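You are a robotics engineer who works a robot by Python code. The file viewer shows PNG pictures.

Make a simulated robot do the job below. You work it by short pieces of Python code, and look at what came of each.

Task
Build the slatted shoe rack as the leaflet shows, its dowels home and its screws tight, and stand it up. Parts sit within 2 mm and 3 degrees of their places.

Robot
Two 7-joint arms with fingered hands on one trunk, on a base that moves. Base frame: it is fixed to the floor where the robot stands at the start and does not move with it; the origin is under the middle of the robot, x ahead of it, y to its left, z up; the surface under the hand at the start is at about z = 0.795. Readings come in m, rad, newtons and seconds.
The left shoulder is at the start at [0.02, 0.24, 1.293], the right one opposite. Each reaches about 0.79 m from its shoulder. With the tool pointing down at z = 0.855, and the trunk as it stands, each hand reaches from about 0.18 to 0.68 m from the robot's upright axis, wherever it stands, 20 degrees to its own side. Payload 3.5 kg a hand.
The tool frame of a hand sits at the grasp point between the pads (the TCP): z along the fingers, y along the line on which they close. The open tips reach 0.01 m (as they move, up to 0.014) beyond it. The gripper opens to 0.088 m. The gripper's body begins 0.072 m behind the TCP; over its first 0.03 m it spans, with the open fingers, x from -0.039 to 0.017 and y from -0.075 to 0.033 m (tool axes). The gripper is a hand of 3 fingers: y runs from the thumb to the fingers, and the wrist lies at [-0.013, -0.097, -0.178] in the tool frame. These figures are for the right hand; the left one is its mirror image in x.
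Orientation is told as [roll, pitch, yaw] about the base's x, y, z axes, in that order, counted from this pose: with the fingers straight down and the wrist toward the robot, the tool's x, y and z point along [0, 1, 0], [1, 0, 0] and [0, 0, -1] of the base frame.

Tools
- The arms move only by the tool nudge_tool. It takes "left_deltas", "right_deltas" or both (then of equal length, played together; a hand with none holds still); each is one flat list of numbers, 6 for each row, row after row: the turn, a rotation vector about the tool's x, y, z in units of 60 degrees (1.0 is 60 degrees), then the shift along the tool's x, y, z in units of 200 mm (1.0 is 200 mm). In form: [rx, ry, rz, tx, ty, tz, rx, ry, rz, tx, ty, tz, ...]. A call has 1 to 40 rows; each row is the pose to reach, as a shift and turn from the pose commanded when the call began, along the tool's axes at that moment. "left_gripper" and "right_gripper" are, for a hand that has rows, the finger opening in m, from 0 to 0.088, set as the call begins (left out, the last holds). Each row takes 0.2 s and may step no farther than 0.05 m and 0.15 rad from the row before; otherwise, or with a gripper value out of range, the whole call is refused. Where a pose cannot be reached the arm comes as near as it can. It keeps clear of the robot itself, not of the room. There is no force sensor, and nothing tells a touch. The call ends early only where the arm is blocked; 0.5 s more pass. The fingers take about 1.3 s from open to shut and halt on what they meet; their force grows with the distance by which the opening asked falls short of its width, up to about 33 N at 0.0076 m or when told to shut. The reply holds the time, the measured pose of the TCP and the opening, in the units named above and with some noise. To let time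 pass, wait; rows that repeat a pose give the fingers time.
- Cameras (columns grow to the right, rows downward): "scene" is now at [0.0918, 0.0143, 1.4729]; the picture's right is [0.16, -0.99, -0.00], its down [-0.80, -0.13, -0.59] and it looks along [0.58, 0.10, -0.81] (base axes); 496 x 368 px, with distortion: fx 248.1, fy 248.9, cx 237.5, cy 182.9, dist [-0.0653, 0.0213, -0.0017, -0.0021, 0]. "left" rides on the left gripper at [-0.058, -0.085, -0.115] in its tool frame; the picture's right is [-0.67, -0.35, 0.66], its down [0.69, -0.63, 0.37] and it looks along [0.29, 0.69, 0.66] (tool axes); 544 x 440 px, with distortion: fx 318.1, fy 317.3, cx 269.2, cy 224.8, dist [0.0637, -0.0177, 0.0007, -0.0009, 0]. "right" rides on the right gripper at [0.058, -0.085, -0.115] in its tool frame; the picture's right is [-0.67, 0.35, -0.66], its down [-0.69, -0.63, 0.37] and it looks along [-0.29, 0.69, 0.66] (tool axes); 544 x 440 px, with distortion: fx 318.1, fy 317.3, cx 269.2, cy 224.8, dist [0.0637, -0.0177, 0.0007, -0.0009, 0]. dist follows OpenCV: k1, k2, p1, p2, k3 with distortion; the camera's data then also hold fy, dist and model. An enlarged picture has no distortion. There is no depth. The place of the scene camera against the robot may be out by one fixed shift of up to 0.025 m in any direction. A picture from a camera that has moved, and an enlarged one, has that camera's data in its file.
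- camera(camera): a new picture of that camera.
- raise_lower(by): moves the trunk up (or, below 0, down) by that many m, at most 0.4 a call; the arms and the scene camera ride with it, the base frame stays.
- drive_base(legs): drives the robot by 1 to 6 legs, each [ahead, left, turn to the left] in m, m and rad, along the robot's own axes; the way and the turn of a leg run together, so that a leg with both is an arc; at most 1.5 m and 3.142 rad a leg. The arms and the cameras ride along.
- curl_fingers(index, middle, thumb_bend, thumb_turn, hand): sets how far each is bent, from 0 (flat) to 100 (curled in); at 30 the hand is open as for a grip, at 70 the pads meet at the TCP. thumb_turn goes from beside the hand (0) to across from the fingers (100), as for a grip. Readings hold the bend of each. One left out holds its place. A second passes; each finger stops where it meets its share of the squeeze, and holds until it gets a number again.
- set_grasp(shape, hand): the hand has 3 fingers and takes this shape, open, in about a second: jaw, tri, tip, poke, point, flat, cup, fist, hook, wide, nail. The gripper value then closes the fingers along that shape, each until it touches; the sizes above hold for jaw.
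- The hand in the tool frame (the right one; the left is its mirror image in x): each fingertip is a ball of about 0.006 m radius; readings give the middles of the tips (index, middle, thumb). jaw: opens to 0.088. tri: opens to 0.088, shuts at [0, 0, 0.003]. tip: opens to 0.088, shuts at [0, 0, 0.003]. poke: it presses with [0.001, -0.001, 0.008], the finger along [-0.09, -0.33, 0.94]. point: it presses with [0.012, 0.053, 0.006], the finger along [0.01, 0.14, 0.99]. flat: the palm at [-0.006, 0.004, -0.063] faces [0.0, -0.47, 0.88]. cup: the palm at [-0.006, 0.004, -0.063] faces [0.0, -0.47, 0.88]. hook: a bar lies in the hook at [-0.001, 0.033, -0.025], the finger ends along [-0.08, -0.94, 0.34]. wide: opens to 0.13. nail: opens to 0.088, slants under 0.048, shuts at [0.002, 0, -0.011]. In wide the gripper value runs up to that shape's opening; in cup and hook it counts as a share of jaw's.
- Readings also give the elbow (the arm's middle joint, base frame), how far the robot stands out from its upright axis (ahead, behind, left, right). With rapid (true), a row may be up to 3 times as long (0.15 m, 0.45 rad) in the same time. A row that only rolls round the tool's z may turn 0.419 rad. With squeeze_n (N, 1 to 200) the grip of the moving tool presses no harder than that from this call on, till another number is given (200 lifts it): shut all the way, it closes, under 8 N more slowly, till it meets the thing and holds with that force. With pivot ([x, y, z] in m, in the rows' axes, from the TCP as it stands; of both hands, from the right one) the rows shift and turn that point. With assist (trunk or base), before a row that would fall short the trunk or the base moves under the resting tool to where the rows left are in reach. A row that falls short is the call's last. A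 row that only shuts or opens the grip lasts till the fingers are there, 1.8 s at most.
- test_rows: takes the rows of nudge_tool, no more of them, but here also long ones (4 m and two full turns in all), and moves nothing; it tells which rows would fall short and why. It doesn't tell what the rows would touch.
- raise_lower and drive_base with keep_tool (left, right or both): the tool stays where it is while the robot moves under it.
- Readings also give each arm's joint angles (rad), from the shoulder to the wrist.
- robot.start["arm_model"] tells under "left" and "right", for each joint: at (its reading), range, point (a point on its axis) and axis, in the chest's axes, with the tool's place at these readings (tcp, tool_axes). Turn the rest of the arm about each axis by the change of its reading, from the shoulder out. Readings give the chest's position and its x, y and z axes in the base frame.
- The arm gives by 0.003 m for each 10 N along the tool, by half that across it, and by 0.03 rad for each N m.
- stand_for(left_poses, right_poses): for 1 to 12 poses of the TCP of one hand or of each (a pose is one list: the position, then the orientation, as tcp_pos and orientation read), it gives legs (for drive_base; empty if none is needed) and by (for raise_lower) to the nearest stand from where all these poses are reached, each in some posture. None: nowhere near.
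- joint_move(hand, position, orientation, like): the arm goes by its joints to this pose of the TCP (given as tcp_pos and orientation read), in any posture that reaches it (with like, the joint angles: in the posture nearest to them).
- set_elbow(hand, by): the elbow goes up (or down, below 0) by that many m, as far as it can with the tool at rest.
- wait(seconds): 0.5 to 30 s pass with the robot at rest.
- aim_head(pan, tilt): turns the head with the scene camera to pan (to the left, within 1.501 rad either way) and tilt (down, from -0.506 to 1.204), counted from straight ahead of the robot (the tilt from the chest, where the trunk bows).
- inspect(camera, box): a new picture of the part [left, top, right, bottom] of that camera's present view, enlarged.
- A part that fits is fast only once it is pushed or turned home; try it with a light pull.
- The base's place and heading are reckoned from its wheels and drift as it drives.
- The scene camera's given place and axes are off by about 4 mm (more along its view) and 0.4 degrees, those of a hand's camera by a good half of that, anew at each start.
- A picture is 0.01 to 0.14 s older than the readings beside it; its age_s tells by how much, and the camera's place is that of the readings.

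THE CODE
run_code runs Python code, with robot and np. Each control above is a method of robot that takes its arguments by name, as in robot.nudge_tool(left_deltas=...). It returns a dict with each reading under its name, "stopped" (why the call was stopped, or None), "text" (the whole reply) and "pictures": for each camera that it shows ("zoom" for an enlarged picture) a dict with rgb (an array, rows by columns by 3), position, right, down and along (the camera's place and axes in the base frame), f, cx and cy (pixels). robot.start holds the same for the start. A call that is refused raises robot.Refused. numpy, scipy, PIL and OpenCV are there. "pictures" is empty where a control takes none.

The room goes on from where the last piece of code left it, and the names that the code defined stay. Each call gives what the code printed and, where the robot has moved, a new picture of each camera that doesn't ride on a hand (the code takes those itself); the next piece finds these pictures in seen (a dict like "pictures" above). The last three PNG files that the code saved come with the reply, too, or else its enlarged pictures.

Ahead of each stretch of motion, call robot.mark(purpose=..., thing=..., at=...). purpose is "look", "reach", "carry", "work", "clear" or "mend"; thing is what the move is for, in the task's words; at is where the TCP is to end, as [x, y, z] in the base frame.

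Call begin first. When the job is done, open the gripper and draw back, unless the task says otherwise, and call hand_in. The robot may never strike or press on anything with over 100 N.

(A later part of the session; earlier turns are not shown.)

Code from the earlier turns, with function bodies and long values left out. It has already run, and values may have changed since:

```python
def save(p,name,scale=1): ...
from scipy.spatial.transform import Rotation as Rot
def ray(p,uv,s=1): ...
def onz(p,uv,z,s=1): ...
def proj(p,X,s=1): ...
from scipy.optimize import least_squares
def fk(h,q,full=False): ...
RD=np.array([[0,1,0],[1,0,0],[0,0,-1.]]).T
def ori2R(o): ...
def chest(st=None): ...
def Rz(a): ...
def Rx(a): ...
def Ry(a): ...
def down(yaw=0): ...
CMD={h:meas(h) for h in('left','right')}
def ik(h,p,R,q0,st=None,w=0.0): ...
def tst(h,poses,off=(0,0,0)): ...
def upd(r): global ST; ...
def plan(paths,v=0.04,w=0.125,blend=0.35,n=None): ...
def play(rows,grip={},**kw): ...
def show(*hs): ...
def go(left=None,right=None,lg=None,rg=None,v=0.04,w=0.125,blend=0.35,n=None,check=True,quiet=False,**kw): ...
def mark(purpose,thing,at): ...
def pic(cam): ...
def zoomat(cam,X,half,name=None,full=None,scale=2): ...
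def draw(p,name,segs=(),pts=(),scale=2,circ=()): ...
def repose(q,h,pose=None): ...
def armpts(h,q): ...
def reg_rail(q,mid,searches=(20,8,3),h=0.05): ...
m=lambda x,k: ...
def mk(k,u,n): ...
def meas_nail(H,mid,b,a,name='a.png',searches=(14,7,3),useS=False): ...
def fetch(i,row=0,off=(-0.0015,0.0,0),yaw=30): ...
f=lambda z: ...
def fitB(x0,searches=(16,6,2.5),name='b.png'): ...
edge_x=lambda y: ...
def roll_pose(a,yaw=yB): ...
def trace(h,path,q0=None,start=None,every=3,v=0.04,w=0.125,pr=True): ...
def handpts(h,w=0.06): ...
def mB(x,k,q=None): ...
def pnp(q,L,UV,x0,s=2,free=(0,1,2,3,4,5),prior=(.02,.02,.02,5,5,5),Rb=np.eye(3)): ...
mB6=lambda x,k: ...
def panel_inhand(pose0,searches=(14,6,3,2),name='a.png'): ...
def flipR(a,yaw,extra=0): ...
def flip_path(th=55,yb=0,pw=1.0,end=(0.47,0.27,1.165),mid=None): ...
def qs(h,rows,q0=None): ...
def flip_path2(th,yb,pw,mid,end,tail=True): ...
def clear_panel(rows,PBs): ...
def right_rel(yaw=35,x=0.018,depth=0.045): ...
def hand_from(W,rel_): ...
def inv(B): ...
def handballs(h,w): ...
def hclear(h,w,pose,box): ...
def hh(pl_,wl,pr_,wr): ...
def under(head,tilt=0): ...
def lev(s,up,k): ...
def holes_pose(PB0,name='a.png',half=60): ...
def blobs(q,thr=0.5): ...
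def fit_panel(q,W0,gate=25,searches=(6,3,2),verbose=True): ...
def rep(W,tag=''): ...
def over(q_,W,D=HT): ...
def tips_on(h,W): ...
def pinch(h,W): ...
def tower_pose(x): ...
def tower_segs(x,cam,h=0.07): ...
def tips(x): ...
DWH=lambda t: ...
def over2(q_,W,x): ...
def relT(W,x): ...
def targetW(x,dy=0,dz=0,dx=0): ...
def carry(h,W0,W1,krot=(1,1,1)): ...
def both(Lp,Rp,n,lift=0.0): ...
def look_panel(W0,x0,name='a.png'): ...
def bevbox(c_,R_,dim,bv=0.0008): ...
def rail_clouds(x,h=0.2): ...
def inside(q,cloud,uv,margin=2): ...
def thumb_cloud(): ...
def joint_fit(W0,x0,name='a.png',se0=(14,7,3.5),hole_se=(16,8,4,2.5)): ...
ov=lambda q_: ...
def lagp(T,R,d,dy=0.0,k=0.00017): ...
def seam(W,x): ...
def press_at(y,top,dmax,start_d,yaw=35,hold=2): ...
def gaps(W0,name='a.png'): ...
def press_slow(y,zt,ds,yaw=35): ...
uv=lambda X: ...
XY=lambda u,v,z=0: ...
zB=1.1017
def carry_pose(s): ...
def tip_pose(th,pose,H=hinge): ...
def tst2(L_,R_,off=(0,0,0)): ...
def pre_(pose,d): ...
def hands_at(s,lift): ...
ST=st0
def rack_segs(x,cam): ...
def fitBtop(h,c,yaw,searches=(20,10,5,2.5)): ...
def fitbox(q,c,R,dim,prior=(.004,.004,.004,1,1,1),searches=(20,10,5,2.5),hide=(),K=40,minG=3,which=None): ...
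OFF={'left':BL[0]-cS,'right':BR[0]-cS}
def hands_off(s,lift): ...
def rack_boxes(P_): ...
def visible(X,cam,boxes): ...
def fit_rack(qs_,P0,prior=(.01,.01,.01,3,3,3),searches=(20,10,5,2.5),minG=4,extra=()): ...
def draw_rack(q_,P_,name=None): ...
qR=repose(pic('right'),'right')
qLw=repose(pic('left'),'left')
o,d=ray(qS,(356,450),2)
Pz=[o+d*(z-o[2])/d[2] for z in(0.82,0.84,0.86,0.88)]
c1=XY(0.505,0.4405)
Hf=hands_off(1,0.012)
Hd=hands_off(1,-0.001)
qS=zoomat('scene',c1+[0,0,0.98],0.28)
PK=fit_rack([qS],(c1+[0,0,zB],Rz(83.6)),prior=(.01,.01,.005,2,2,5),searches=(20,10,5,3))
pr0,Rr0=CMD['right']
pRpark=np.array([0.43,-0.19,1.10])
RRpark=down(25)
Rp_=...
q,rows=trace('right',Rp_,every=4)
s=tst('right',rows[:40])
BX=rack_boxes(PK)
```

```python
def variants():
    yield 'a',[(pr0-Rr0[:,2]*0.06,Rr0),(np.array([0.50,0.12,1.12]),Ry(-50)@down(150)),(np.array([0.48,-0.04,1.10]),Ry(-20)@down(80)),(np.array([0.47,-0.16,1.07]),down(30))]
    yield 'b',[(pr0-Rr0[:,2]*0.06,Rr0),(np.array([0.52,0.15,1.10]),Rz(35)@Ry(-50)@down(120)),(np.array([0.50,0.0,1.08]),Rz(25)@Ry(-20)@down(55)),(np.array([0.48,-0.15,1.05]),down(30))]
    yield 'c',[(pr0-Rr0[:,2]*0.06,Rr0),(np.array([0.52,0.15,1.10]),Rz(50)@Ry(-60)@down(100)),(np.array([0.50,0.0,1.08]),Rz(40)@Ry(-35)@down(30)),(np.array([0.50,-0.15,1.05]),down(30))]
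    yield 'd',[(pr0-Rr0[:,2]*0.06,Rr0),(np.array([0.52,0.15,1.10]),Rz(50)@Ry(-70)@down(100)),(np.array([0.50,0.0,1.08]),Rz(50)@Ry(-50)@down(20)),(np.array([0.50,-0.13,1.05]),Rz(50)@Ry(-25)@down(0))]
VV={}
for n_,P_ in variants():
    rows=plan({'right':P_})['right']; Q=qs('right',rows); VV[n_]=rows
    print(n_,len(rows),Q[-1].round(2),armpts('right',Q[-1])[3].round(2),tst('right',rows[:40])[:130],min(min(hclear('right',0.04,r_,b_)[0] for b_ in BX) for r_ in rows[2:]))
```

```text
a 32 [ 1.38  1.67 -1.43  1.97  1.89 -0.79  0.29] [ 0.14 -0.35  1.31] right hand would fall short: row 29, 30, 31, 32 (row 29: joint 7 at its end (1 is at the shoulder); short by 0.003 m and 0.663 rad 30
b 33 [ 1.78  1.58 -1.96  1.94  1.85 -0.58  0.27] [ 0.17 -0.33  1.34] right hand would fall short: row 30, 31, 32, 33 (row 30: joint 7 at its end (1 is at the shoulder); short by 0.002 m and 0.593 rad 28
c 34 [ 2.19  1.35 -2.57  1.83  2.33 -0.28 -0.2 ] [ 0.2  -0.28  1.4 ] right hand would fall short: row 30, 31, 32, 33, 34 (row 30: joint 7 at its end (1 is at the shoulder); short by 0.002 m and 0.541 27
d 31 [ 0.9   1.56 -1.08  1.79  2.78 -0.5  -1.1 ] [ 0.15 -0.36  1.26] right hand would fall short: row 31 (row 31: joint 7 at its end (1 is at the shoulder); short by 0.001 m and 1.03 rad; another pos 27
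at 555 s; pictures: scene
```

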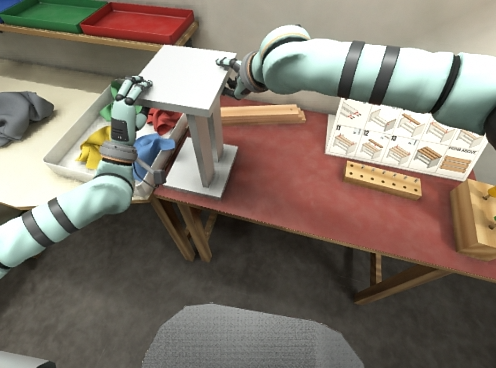

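```python
w0=[(pr0-Rr0[:,2]*0.06,Rr0),(np.array([0.525,0.20,1.115]),Rr0)]
rows0=plan({'right':w0})['right']; print(tst('right',rows0)); qa=qs('right',rows0)[-1]
pRpark=np.array([0.46,-0.20,1.10]); RRpark=down(15)
qb,e=ik('right',pRpark,RRpark,[0.6,0.55,-0.1,1.9,1.4,-1.9,0.8]); print(qa.round(2),qb.round(2),e,armpts('right',qb)[3])
def jpath(h,qa,qb,n=9):
    c_,C_=chest(); return [(c_+C_@fk(h,qa+(qb-qa)*t)[0],C_@fk(h,qa+(qb-qa)*t)[1]) for t in np.linspace(0,1,n)]
print([np.round(p,2).tolist() for p,R in jpath('right',qa,qb)])
def R2ori(R): return [float(v) for v in Rot.from_matrix(R@RD.T).as_euler('xyz')]
print(np.abs(ori2R(R2ori(RRpark))-RRpark).max())
```

```text
every row is in reach
[ 1.46  0.86 -1.35  1.93  1.13 -0.78 -2.14] [ 0.48  0.92  0.22  1.98  1.77 -2.12  0.86] 9.139036267463566e-05 [ 0.1673 -0.3035  1.0848]
[[0.53, 0.2, 1.11], [0.54, 0.17, 1.12], [0.55, 0.13, 1.13], [0.56, 0.08, 1.13], [0.55, 0.02, 1.12], [0.54, -0.03, 1.11], [0.52, -0.09, 1.11], [0.49, -0.15, 1.1], [0.46, -0.2, 1.1]]
0.0
at 555 s; pictures: scene
```

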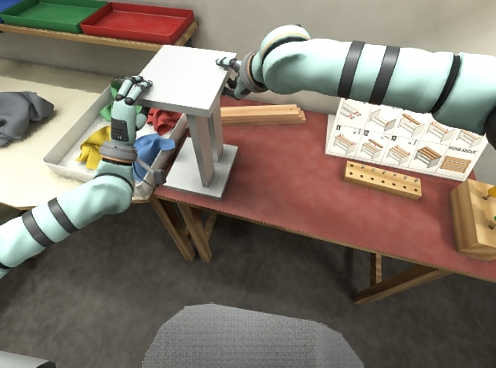

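```python
mark('clear','rack',pRpark)
play({'right':[(pr0,Rr0),(pr0-Rr0[:,2]*0.002,Rr0)]+rows0},{'right':0.04})
r=upd(robot.joint_move(hand='right',position=[float(v) for v in pRpark],orientation=R2ori(RRpark),like=[float(v) for v in qb])); CMD['right']=(pRpark,RRpark)
show('right','left'); print(ST['right_joint angles'],ST['left_fingertips'],ST['chest position'])
qS=zoomat('scene',c1+[0,0,0.98],0.28); PK=fit_rack([qS],PK,searches=(8,4,2.5)); print(uv(PK[0]))
qLw=repose(pic('left'),'left'); PKL=fit_rack([qLw],(PK[0]+OFF['left'],PK[1]),prior=(.003,.003,.003,.3,.3,.5),searches=(14,7,3),minG=3); draw_rack(qLw,PKL,'a.png'); print(PKL[0]-PK[0],tips_on('left',PKL))
```

```text
right pos [ 0.4609 -0.2009  1.0998] err mm [ 0.9 -0.9 -0.2] rot err deg [ 0.25  0.18 -0.22] w 0.0394 t 561.7
left pos [0.4973 0.4351 1.103 ] err mm [-0.6 -1.9 -0.2] rot err deg [-0.16  0.    0.09] w 0.0122 t 561.7
[0.447, 1.07, 0.126, 1.97, 1.766, -1.913, 0.822] [[-0.0049, 0.0111, 0.0038], [0.0095, 0.0125, 0.0028], [0.0005, -0.0153, 0.0028]] [-0.0103, 0.1656, 1.2328]
  inl 284 / 330 shift [-0.4 -0.7  0.3] rot [ 0.04  0.   -0.03]
[0.505 0.441 1.104]
  inl 58 / 91 shift [-1.3  1.1 -4.7] rot [ 0.53 -0.58 -1.04]
[-0.      0.0011 -0.0023] [[ 0.0433  0.0543  0.0126]
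 [ 0.0577  0.0548  0.0139]
 [ 0.0485  0.0554 -0.0138]]
at 562 s; pictures: scene, a.png
```

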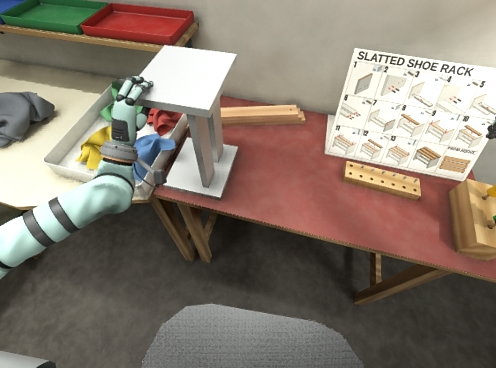

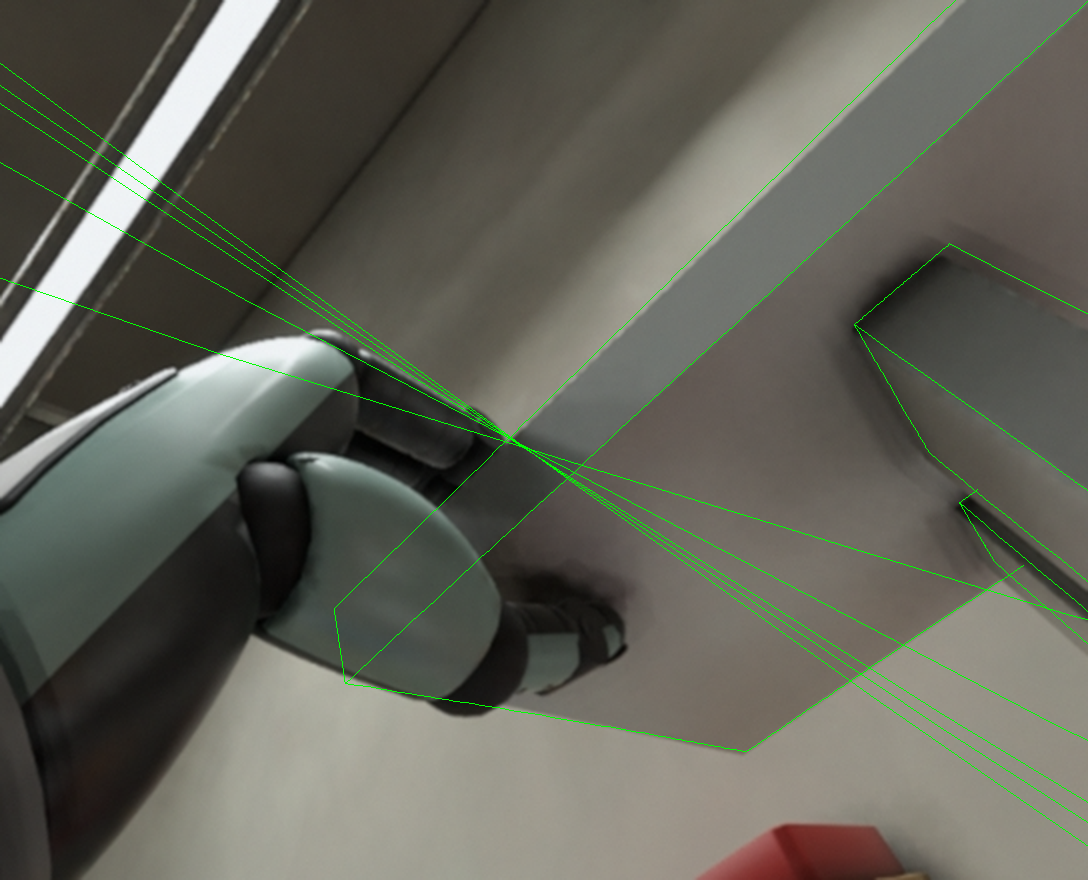

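```python
RKy=PK[1]; ywK=np.degrees(np.arctan2(RKy[1,0],RKy[0,0])); RKy=Rz(ywK)
hingeL=PKL[0]+RKy@np.array([-0.086,0,-0.3082]); hingeS=PK[0]+RKy@np.array([-0.086,0,-0.3082]); hax=-RKy[:,1]
pl,Rl=CMD['left']; pin=pl+Rl[:,2]*0.003; print(ywK,hingeL,hingeS,hax)
def tipL(th,bias=0.001):
    Q=Rot.from_rotvec(hax*np.radians(th)).as_matrix(); r_=Q@(pin-hingeL); r_p=r_-hax*(r_@hax); R=Rot.from_rotvec(hax*np.radians(th*0.96)).as_matrix()@Rl
    return hingeL+r_-r_p/np.linalg.norm(r_p)*bias*min(1,th/15)-R[:,2]*0.003,R
def tipK(th): Q=Rot.from_rotvec(hax*np.radians(th)).as_matrix(); return hingeS+Q@(PK[0]-hingeS),Q@RKy
N=24; ths=80*(0.5-0.5*np.cos(np.pi*np.arange(1,N+1)/N)); rows=[tipL(t) for t in ths]
s=tst('left',rows+[tipL(t) for t in(84,88,90,91)]); print(s,qs('left',rows+[tipL(85),tipL(90)])[[0,8,12,16,-1]].round(2)); assert s.startswith('every')
mark('carry','rack',tipL(90)[0])
play({'left':rows}); show('left'); print(ST['left_fingertips'],ST['left_joint angles'])
qS=zoomat('scene',XY(0.51,0.2,0.88),0.28); PK80=fit_rack([qS],tipK(80),searches=(24,12,6,3)); draw_rack(qS,PK80,'a.png')
print([uv(PK80[0]+PK80[1]@np.array(v)) for v in[(-0.086,0.096,-0.3082),(-0.086,-0.096,-0.3082),(-0.086,0.096,0.009),(-0.086,-0.096,0.009)]])
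```

```text
85.06494283290829 [0.5432 0.2973 0.7936] [0.5432 0.2962 0.7958] [ 0.9963 -0.086  -0.    ]
every row is in reach [[ 0.18  0.94 -0.55  1.97  1.14  1.03 -1.03]
 [ 0.3   0.78 -0.62  2.11  1.35  0.74 -1.56]
 [ 0.43  0.56 -0.78  2.1   1.69  0.6  -2.27]
 [ 0.57  0.38 -1.01  1.92  1.86  0.68 -2.79]
 [ 0.9   0.12 -1.49  1.4   1.94  0.96 -3.  ]]
left pos [0.4623 0.0187 0.9807] err mm [ 0.2 -4.   0.7] rot err deg [0.02 0.02 0.45] w 0.0129 t 567.1
[[-0.0059, 0.0106, 0.0027], [0.0093, 0.012, 0.0015], [0.0001, -0.015, 0.0021]] [0.78, 0.213, -1.302, 1.614, 1.901, 0.881, -3.014]
  inl 356 / 399 shift [-1.2 -3.8 -3.8] rot [ 0.71 -0.19 -0.7 ]
[array([0.414, 0.352, 0.796]), array([0.606, 0.354, 0.796]), array([0.418, 0.038, 0.847]), array([0.61 , 0.041, 0.847])]
at 567 s; pictures: scene, a.png
```

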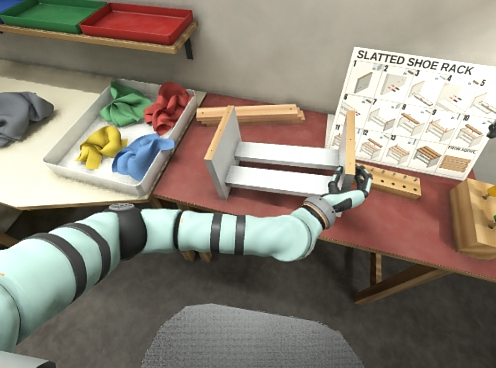

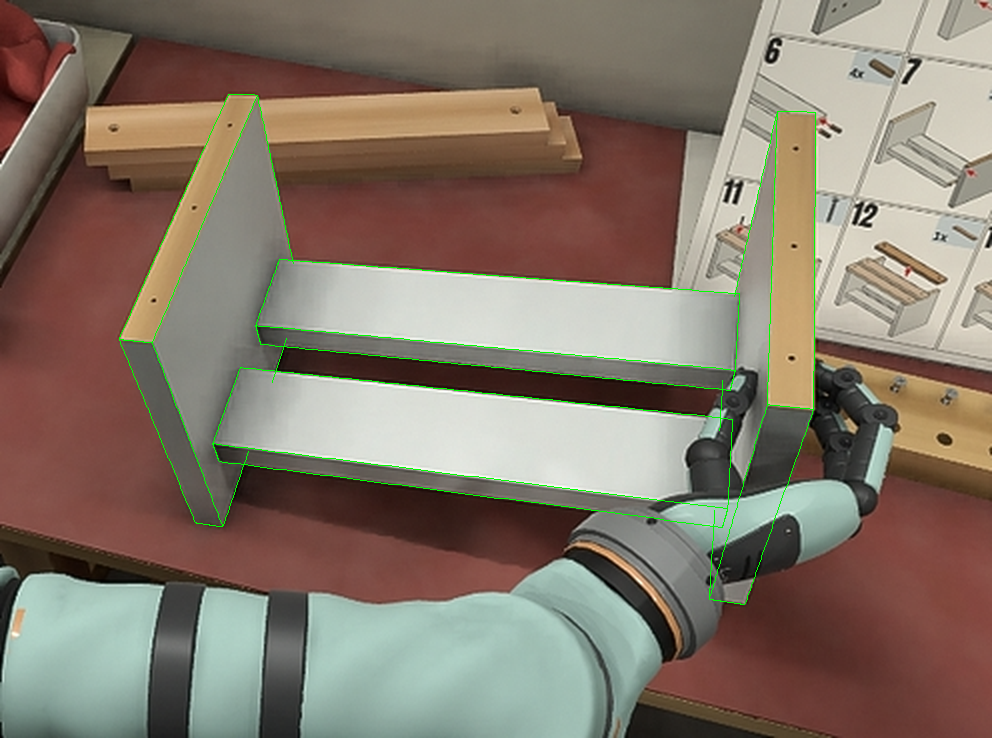

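```python
rows=[tipL(t,0.0015) for t in(81,83,85.5,87.5,89,89.7,90)]
print(tst('left',rows)); play({'left':rows}); show('left'); print(ST['left_fingertips'],ST['left_joint angles'])
qS=zoomat('scene',XY(0.51,0.2,0.88),0.28); PK90=fit_rack([qS],(tipK(90)[0]+[0,-0.003,0],Rz(-0.7)@tipK(90)[1]),searches=(14,7,3)); draw_rack(qS,PK90,'a.png')
print([uv(PK90[0]+PK90[1]@np.array(v)) for v in[(-0.086,0.096,-0.3082),(-0.086,-0.096,-0.3082),(-0.086,0.096,0.009),(-0.086,-0.096,0.009)]])
```

```text
every row is in reach
left pos [ 0.4608 -0.0085  0.9293] err mm [ 1.1 -3.7  1.1] rot err deg [-0.13 -0.09  0.23] w 0.0129 t 569.0
[[-0.0038, 0.0084, 0.0023], [0.0091, 0.0111, 0.0019], [0.002, -0.0158, 0.0021]] [0.906, 0.115, -1.489, 1.4, 1.941, 0.976, -3.007]
  inl 354 / 408 shift [ 1.2  2.4 -0.2] rot [ 0.21 -0.14  0.37]
[array([0.414, 0.353, 0.797]), array([0.606, 0.357, 0.797]), array([0.42 , 0.036, 0.795]), array([0.612, 0.04 , 0.796])]
at 569 s; pictures: scene, a.png
```

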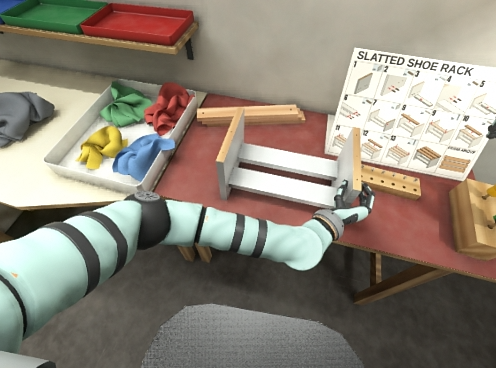

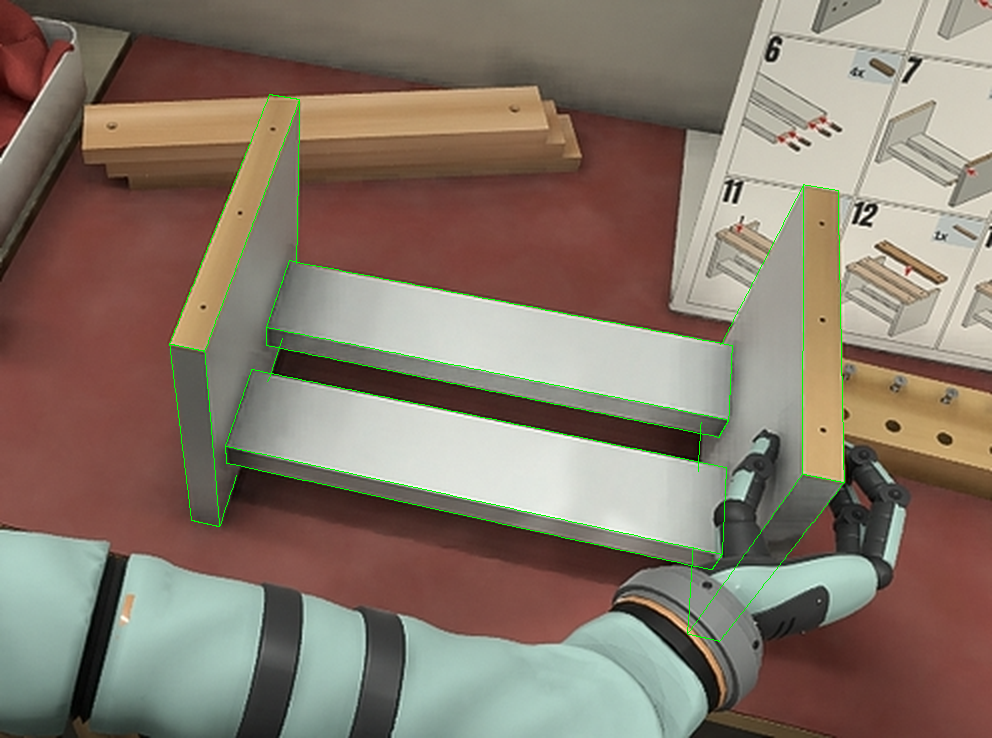

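```python
for n_,bx in(('a.png',[335,85,417,146]),('b.png',[400,90,482,151]),('c.png',[325,115,425,189])):
    p=robot.inspect(camera='scene',box=bx)['pictures']['zoom']; save(p,n_,2.4)
```

```text
at 569 s; pictures: a.png, b.png, c.png
```

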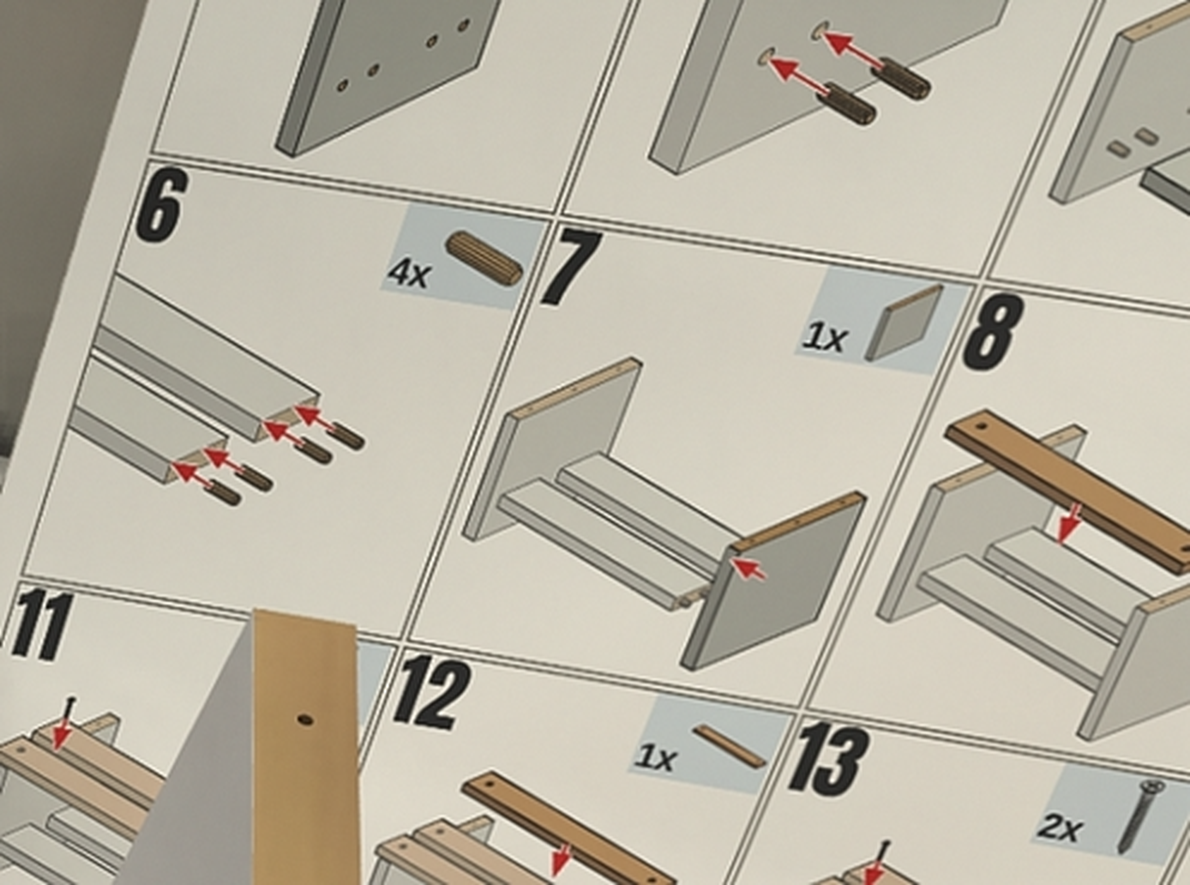

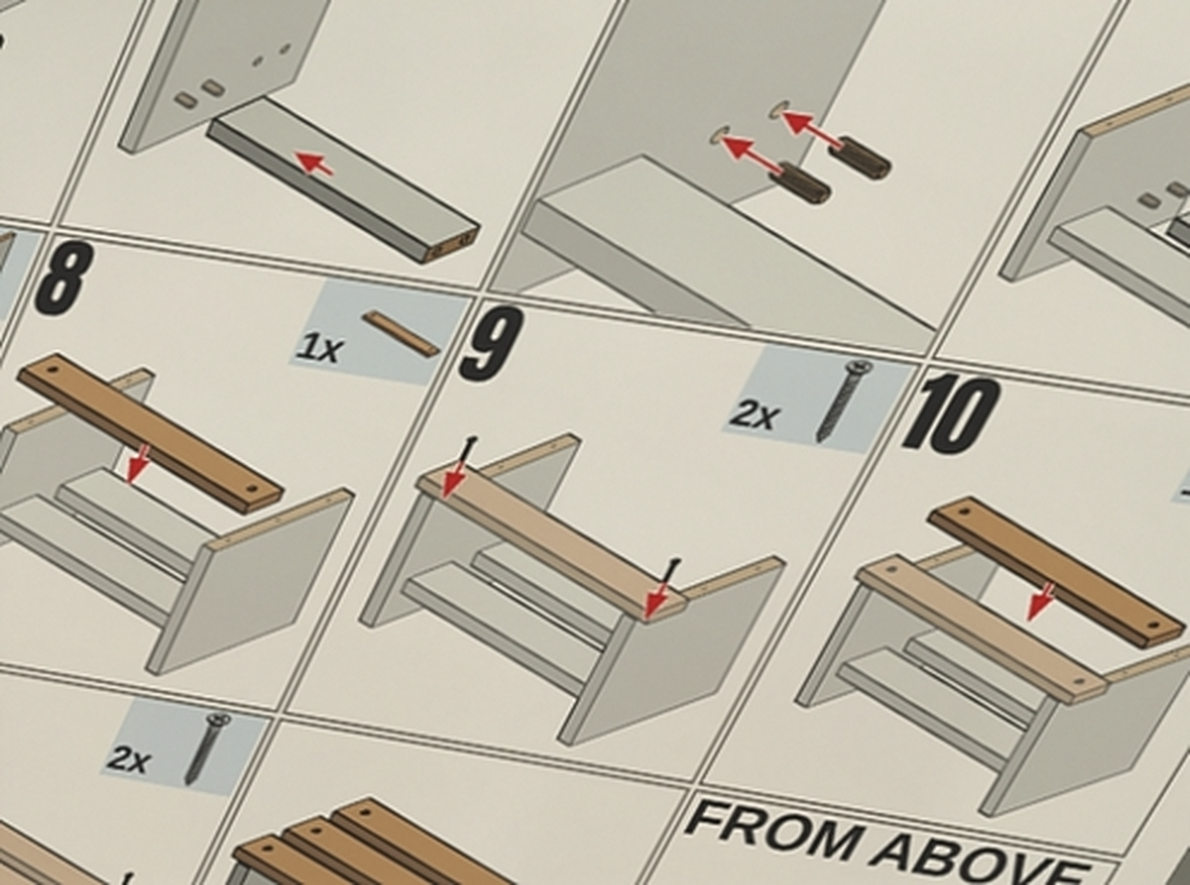

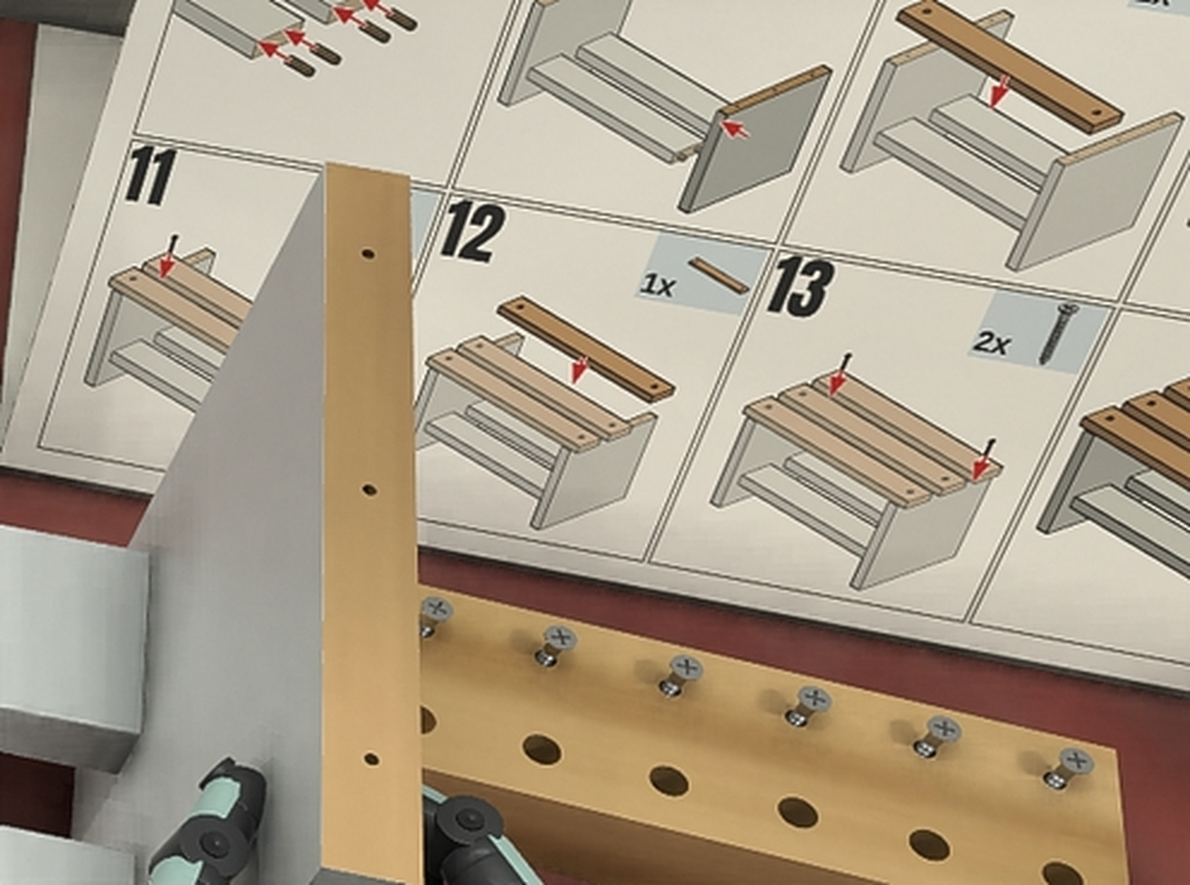

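```python
ztop=0.7935+0.172; dzS=PK90[0][2]-(0.7935+0.086); print('scene z offset',dzS)
px=[(203,307),(240,213),(272,129),(823,430),(822,320),(821,223)]
PHs=[onz(qS,p_,ztop+dzS,2) for p_ in px]
print([np.round(PK90[1].T@(p_-PK90[0])*1000,1) for p_ in PHs]); print(np.round(PHs,4))
zs=zoomat('scene',[0.785,0.28,0.83],0.22,'a.png')
qR=repose(pic('right'),'right'); save(qR,'b.png',2)
zd=zoomat('scene',[0.47,-0.37,0.93],0.16,'c.png')
```

```text
scene z offset 0.0021718187237937947
[array([  85. ,   68.2, -299.5]), array([  84.8,   -0.1, -299.4]), array([  84.7,  -69. , -299.8]), array([86.1, 68.7, -0. ]), array([86. ,  0.2,  0. ]), array([ 85.9, -68.7,   0. ])]
[[ 0.4773  0.2927  0.9677]
 [ 0.5453  0.2863  0.9677]
 [ 0.614   0.2804  0.9677]
 [ 0.4493 -0.0055  0.9677]
 [ 0.5175 -0.0118  0.9677]
 [ 0.5862 -0.0182  0.9677]]
at 569 s; pictures: a.png, b.png, c.png
```

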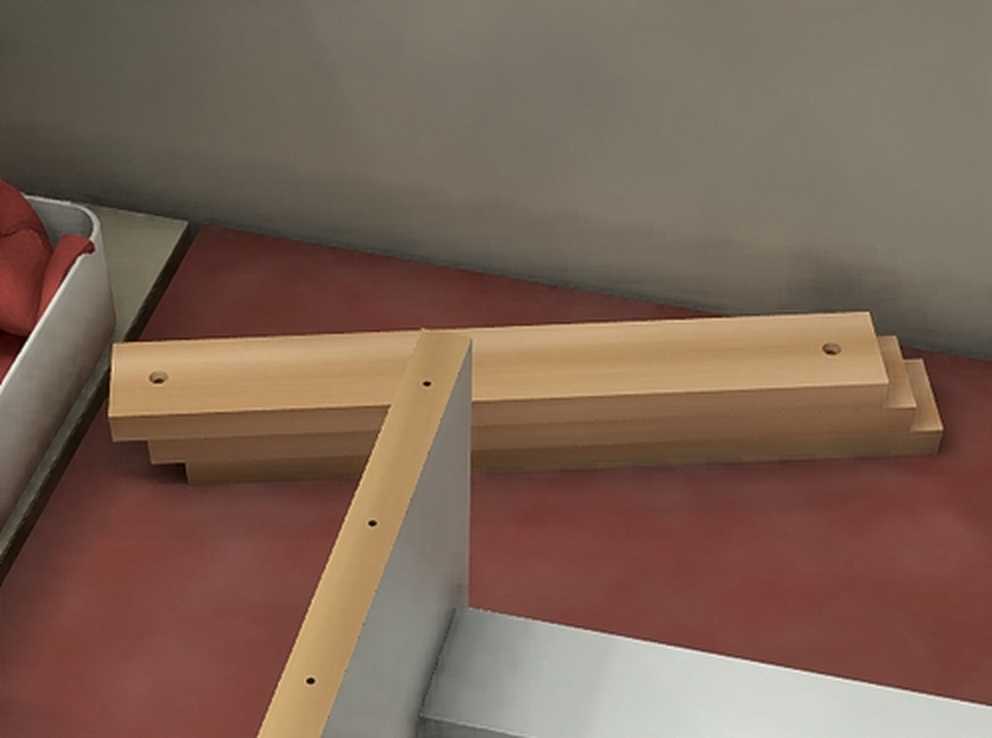

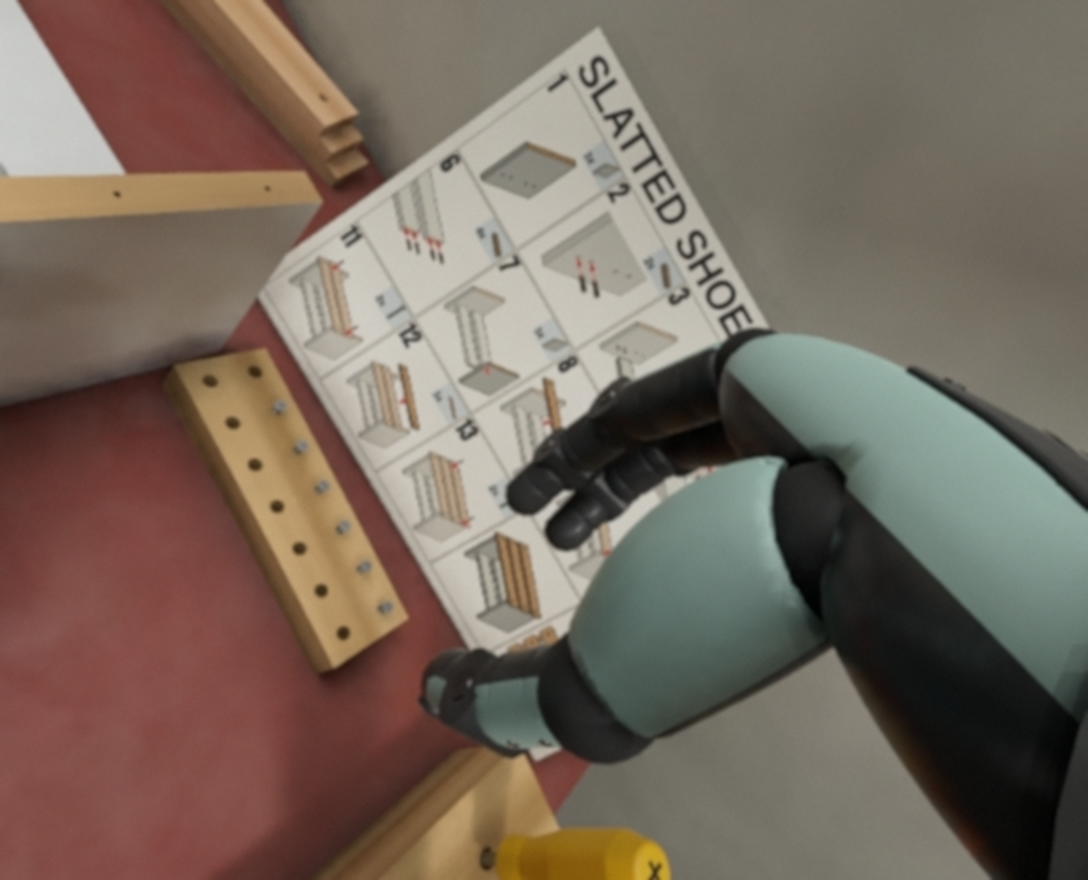

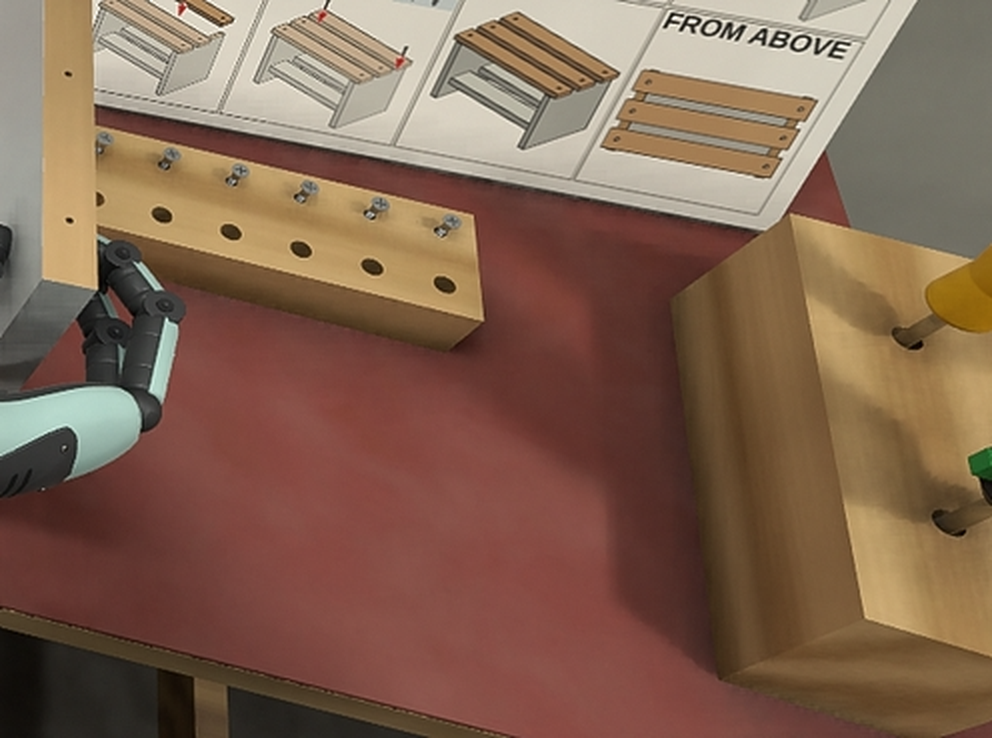

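```python
zt=0.7935+0.036+dzS
print([np.round(onz(zs,p_,zt,2),4) for p_ in[(157,378),(831,349),(114,344),(109,417),(869,312),(887,383)]])
h1=onz(zs,(157,378),zt,2); h2=onz(zs,(831,349),zt,2); print(np.linalg.norm(h1-h2))
cs=(h1+h2)/2; ys=np.degrees(np.arctan2(*(h1-h2)[1::-1]))-90; print(cs,ys)
full=pic('scene'); print('feet',[np.round(onz(full,p_,0),3) for p_ in[(207,262),(193,260),(358,302)]])
print(robot.start['stands out'],robot.start['chest position'])
pk=[cs[0],cs[1],0.828]; plc=(PHs[0]+PHs[3])/2
o=lambda p,R:[float(v) for v in p]+R2ori(R)
r=robot.stand_for(left_poses=[o(pk,down(ys)),o(np.array(pk)+[0,0,0.2],down(ys)),o(plc+[0,0,0.01],down(-5.3))]); print(r['text'])
for off in[(0.10,0,0),(0.14,0,0),(0.18,0,0),(0.10,0,-0.08),(0.14,0,0.06),(0.14,-0.05,0),(0.18,-0.05,0)]:
    print(off,robot.stand_for(left_poses=[o(np.array(pk)-off,down(ys)),o(plc+[0,0,0.01]-off,down(-5.3))])['text'][:100].replace('\n',' '))
```

```text
[array([0.7562, 0.4274, 0.8317]), array([0.8227, 0.1304, 0.8317]), array([0.7757, 0.4525, 0.8317]), array([0.7279, 0.4421, 0.8317]), array([0.8513, 0.1144, 0.8317]), array([0.8036, 0.1048, 0.8317])]
0.30438544253117045
[0.7895 0.2789 0.8317] 12.618749104080308
feet [array([0.485, 0.444, 0.   ]), array([0.483, 0.525, 0.   ]), array([ 0.402, -0.386,  0.   ])]
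[0.467, 0.23, 0.3, 0.308] [-0.0214, -0.0002, 1.2931]
legs: [[0.15, 0.075, 0.0], [0.0, 0.0, -0.262]]
by: -0.1
(0.1, 0, 0) legs: [[0.075, 0.0, 0.0]] by: -0.1
(0.14, 0, 0) legs: [[0.075, 0.0, 0.0], [0.0, 0.0, -0.262]] by: 0.0
(0.18, 0, 0) legs: [] by: -0.1
(0.1, 0, -0.08) legs: [[0.075, 0.0, 0.0]] by: -0.1
(0.14, 0, 0.06) legs: [] by: -0.2
(0.14, -0.05, 0) legs: [[0.075, 0.075, 0.0], [0.0, 0.0, -0.262]] by: 0.0
(0.18, -0.05, 0) legs: [[0.0, 0.075, 0.0]] by: -0.1
at 569 s; pictures: scene
```

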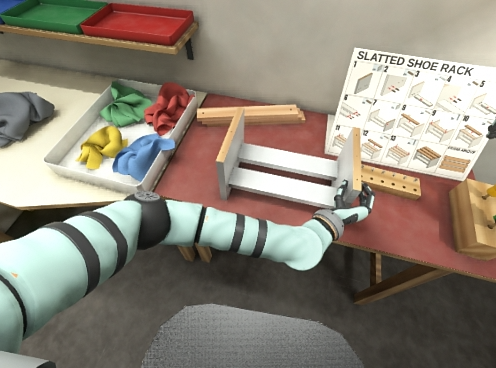

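```python
tz=0.7935+dzS
UVs={'h':[(157,378),(831,349)],'top':[(114,344),(109,417),(869,312),(887,383)],'b0':[(113,441)],'t1':[(916,406),(897,336)],'b1':[(152,464)],'t2':[(943,429),(921,359)],'b2':[(190,484),(938,452)]}
def model(x):
    cx,cy,yw,L_,W_,T_,d1,d2,e1,e2=x; R_=Rz(yw); f=lambda k,a_,b_,top:np.array([cx,cy,tz])+R_@np.array([a_*W_/2+(0,e1,e2)[k],b_*L_/2+(0,d1,d2)[k],(3-k-(0 if top else 1))*T_])
    return [np.array([cx,cy,tz+3*T_])+R_@np.array([0,s*0.1497,0]) for s in(1,-1)]+[f(0,1,1,1),f(0,-1,1,1),f(0,1,-1,1),f(0,-1,-1,1),f(0,-1,1,0),f(1,-1,-1,1),f(1,1,-1,1),f(1,-1,1,0),f(2,-1,-1,1),f(2,1,-1,1),f(2,-1,1,0),f(2,-1,-1,0)]
U_=np.array(sum(UVs.values(),[]))
r=least_squares(lambda x:(proj(zs,np.array(model(x)),2)-U_).ravel(),[0.78,0.277,12.6,0.342,0.048,0.015,-0.015,-0.03,0,0],x_scale=[.01,.01,1,.01,.01,.01,.01,.01,.01,.01]); print(r.x,np.round(r.fun,1)); xs=r.x
```

```text
[ 0.7813  0.2776 12.5438  0.3423  0.0477  0.0143 -0.0156 -0.031   0.0004  0.0012] [ 2.1 -0.4 -0.7  0.3 -1.3  0.1 -0.6 -0.8 -0.8  0.6  1.1  0.   0.1  0.4  0.5  0.4 -1.1  0.2  0.6 -0.3  0.2 -0.6  1.1 -0.5  0.4  0.8 -1.7  0.4]
at 569 s; pictures: none, as the robot has not moved
```

```python
r=robot.camera(camera='scene'); print(r['text'])
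ps=r['pictures']['scene']
from PIL import Image
Image.fromarray(ps['rgb']).resize((992,736),Image.LANCZOS).save('s.png')
a=robot.camera(camera='left')['pictures']['left']; b=robot.camera(camera='right')['pictures']['right']
Image.fromarray(np.hstack([a['rgb'],b['rgb']])).save('h.png')
```

```text
taken
at 569 s; pictures: s.png, h.png
```

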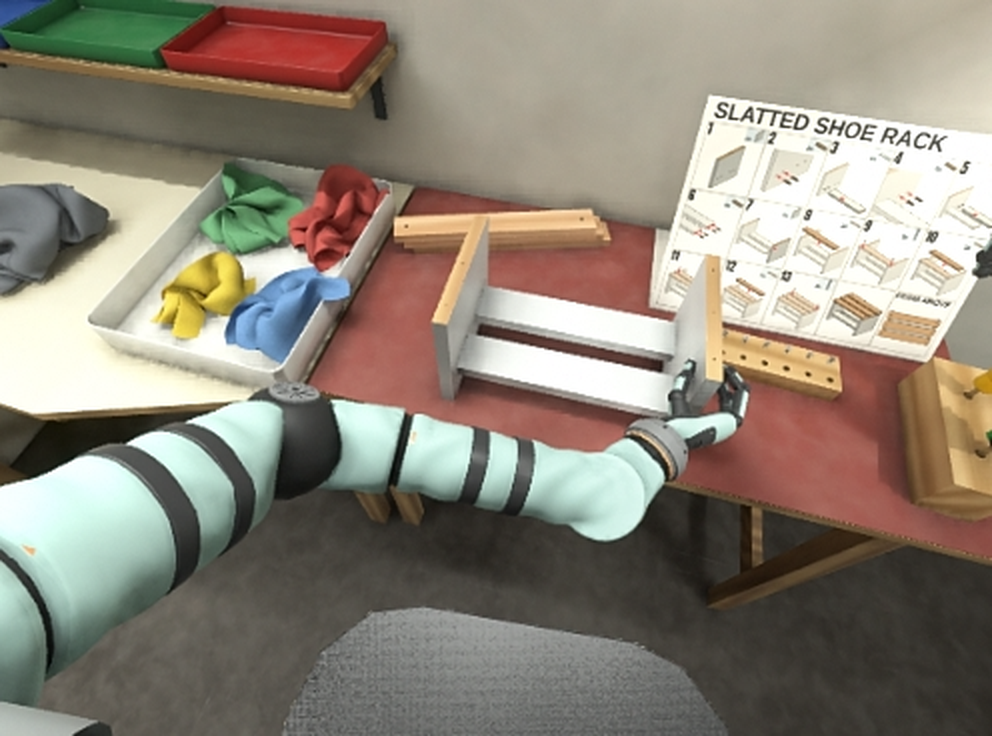

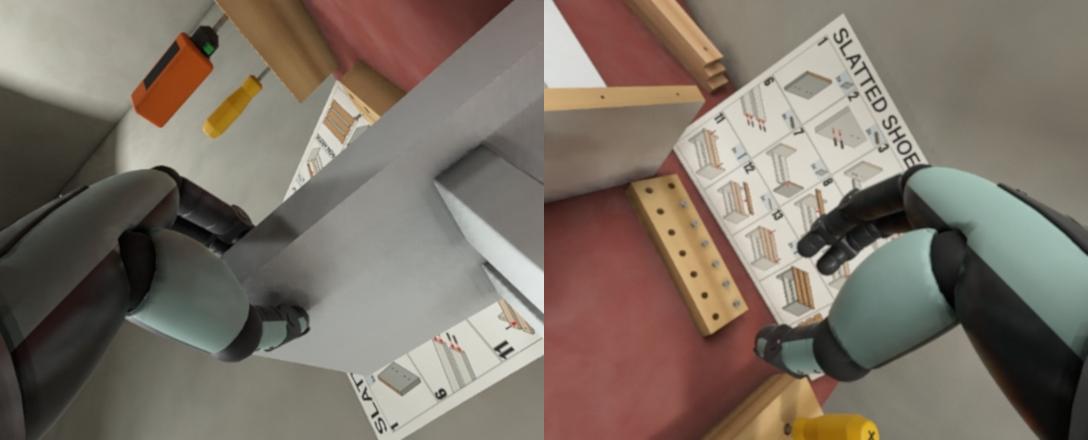

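```python
z=robot.inspect(camera='scene',box=[325,100,480,185])['pictures']['zoom']; save(z,'a.png',2)
z=robot.inspect(camera='left',box=[110,0,290,146])['pictures']['zoom']; save(z,'b.png',2)
z=robot.inspect(camera='right',box=[120,110,330,330])['pictures']['zoom']; save(z,'c.png',2)
print(robot.start.keys()); print(robot.start['text'][:3000])
```

```text
dict_keys(['stopped', 'text', 'clock', 'left_tcp_pos', 'left_orientation', 'left_grip_width', 'left_shape', 'left_bend', 'left_fingertips', 'left_joint angles', 'left_elbow', 'right_tcp_pos', 'right_orientation', 'right_grip_width', 'right_shape', 'right_bend', 'right_fingertips', 'right_joint angles', 'right_elbow', 'trunk travel left (down, up)', 'robot x, y, heading', 'stands out', 'chest position', 'chest axes', 'head pan, tilt', 'pictures', 'arm_model'])
clock: 0.0
left_tcp_pos: [0.3775, 0.1481, 1.039]
left_orientation: [-0.001, 0.002, 0.001]
left_grip_width: 0.0878
left_shape: jaw
left_bend: [30.0, 30.0, 30.0, 97.0]
left_fingertips: [[-0.0046, 0.0487, 0.0027], [0.0094, 0.0499, 0.0034], [0.0005, -0.0495, 0.0007]]
left_joint angles: [0.192, -0.082, -0.222, 2.347, 0.703, -2.412, 1.059]
left_elbow: [0.0937, 0.2077, 1.0005]
right_tcp_pos: [0.4034, -0.2115, 1.0946]
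right_orientation: [0.0, 0.001, 0.0]
right_grip_width: 0.0875
right_shape: jaw
right_bend: [30.0, 30.0, 30.0, 97.0]
right_fingertips: [[0.0053, 0.0498, 0.0016], [-0.0093, 0.0504, 0.0024], [0.0002, -0.0493, 0.0014]]
right_joint angles: [0.435, -0.15, 0.148, 2.346, 1.105, -2.855, 1.134]
right_elbow: [0.1589, -0.1877, 1.0315]
trunk travel left (down, up): [-0.367, 0.088]
robot x, y, heading: [-0.0019, 0.0001, 0.001]
stands out: [0.467, 0.23, 0.3, 0.308]
chest position: [-0.0214, -0.0002, 1.2931]
chest axes: [[0.9997, 0.0, -0.0232], [0.0, 1.0, 0.0001], [0.0232, -0.0001, 0.9997]]
head pan, tilt: [0.161, 0.918]
at 569 s; pictures: a.png, b.png, c.png
```

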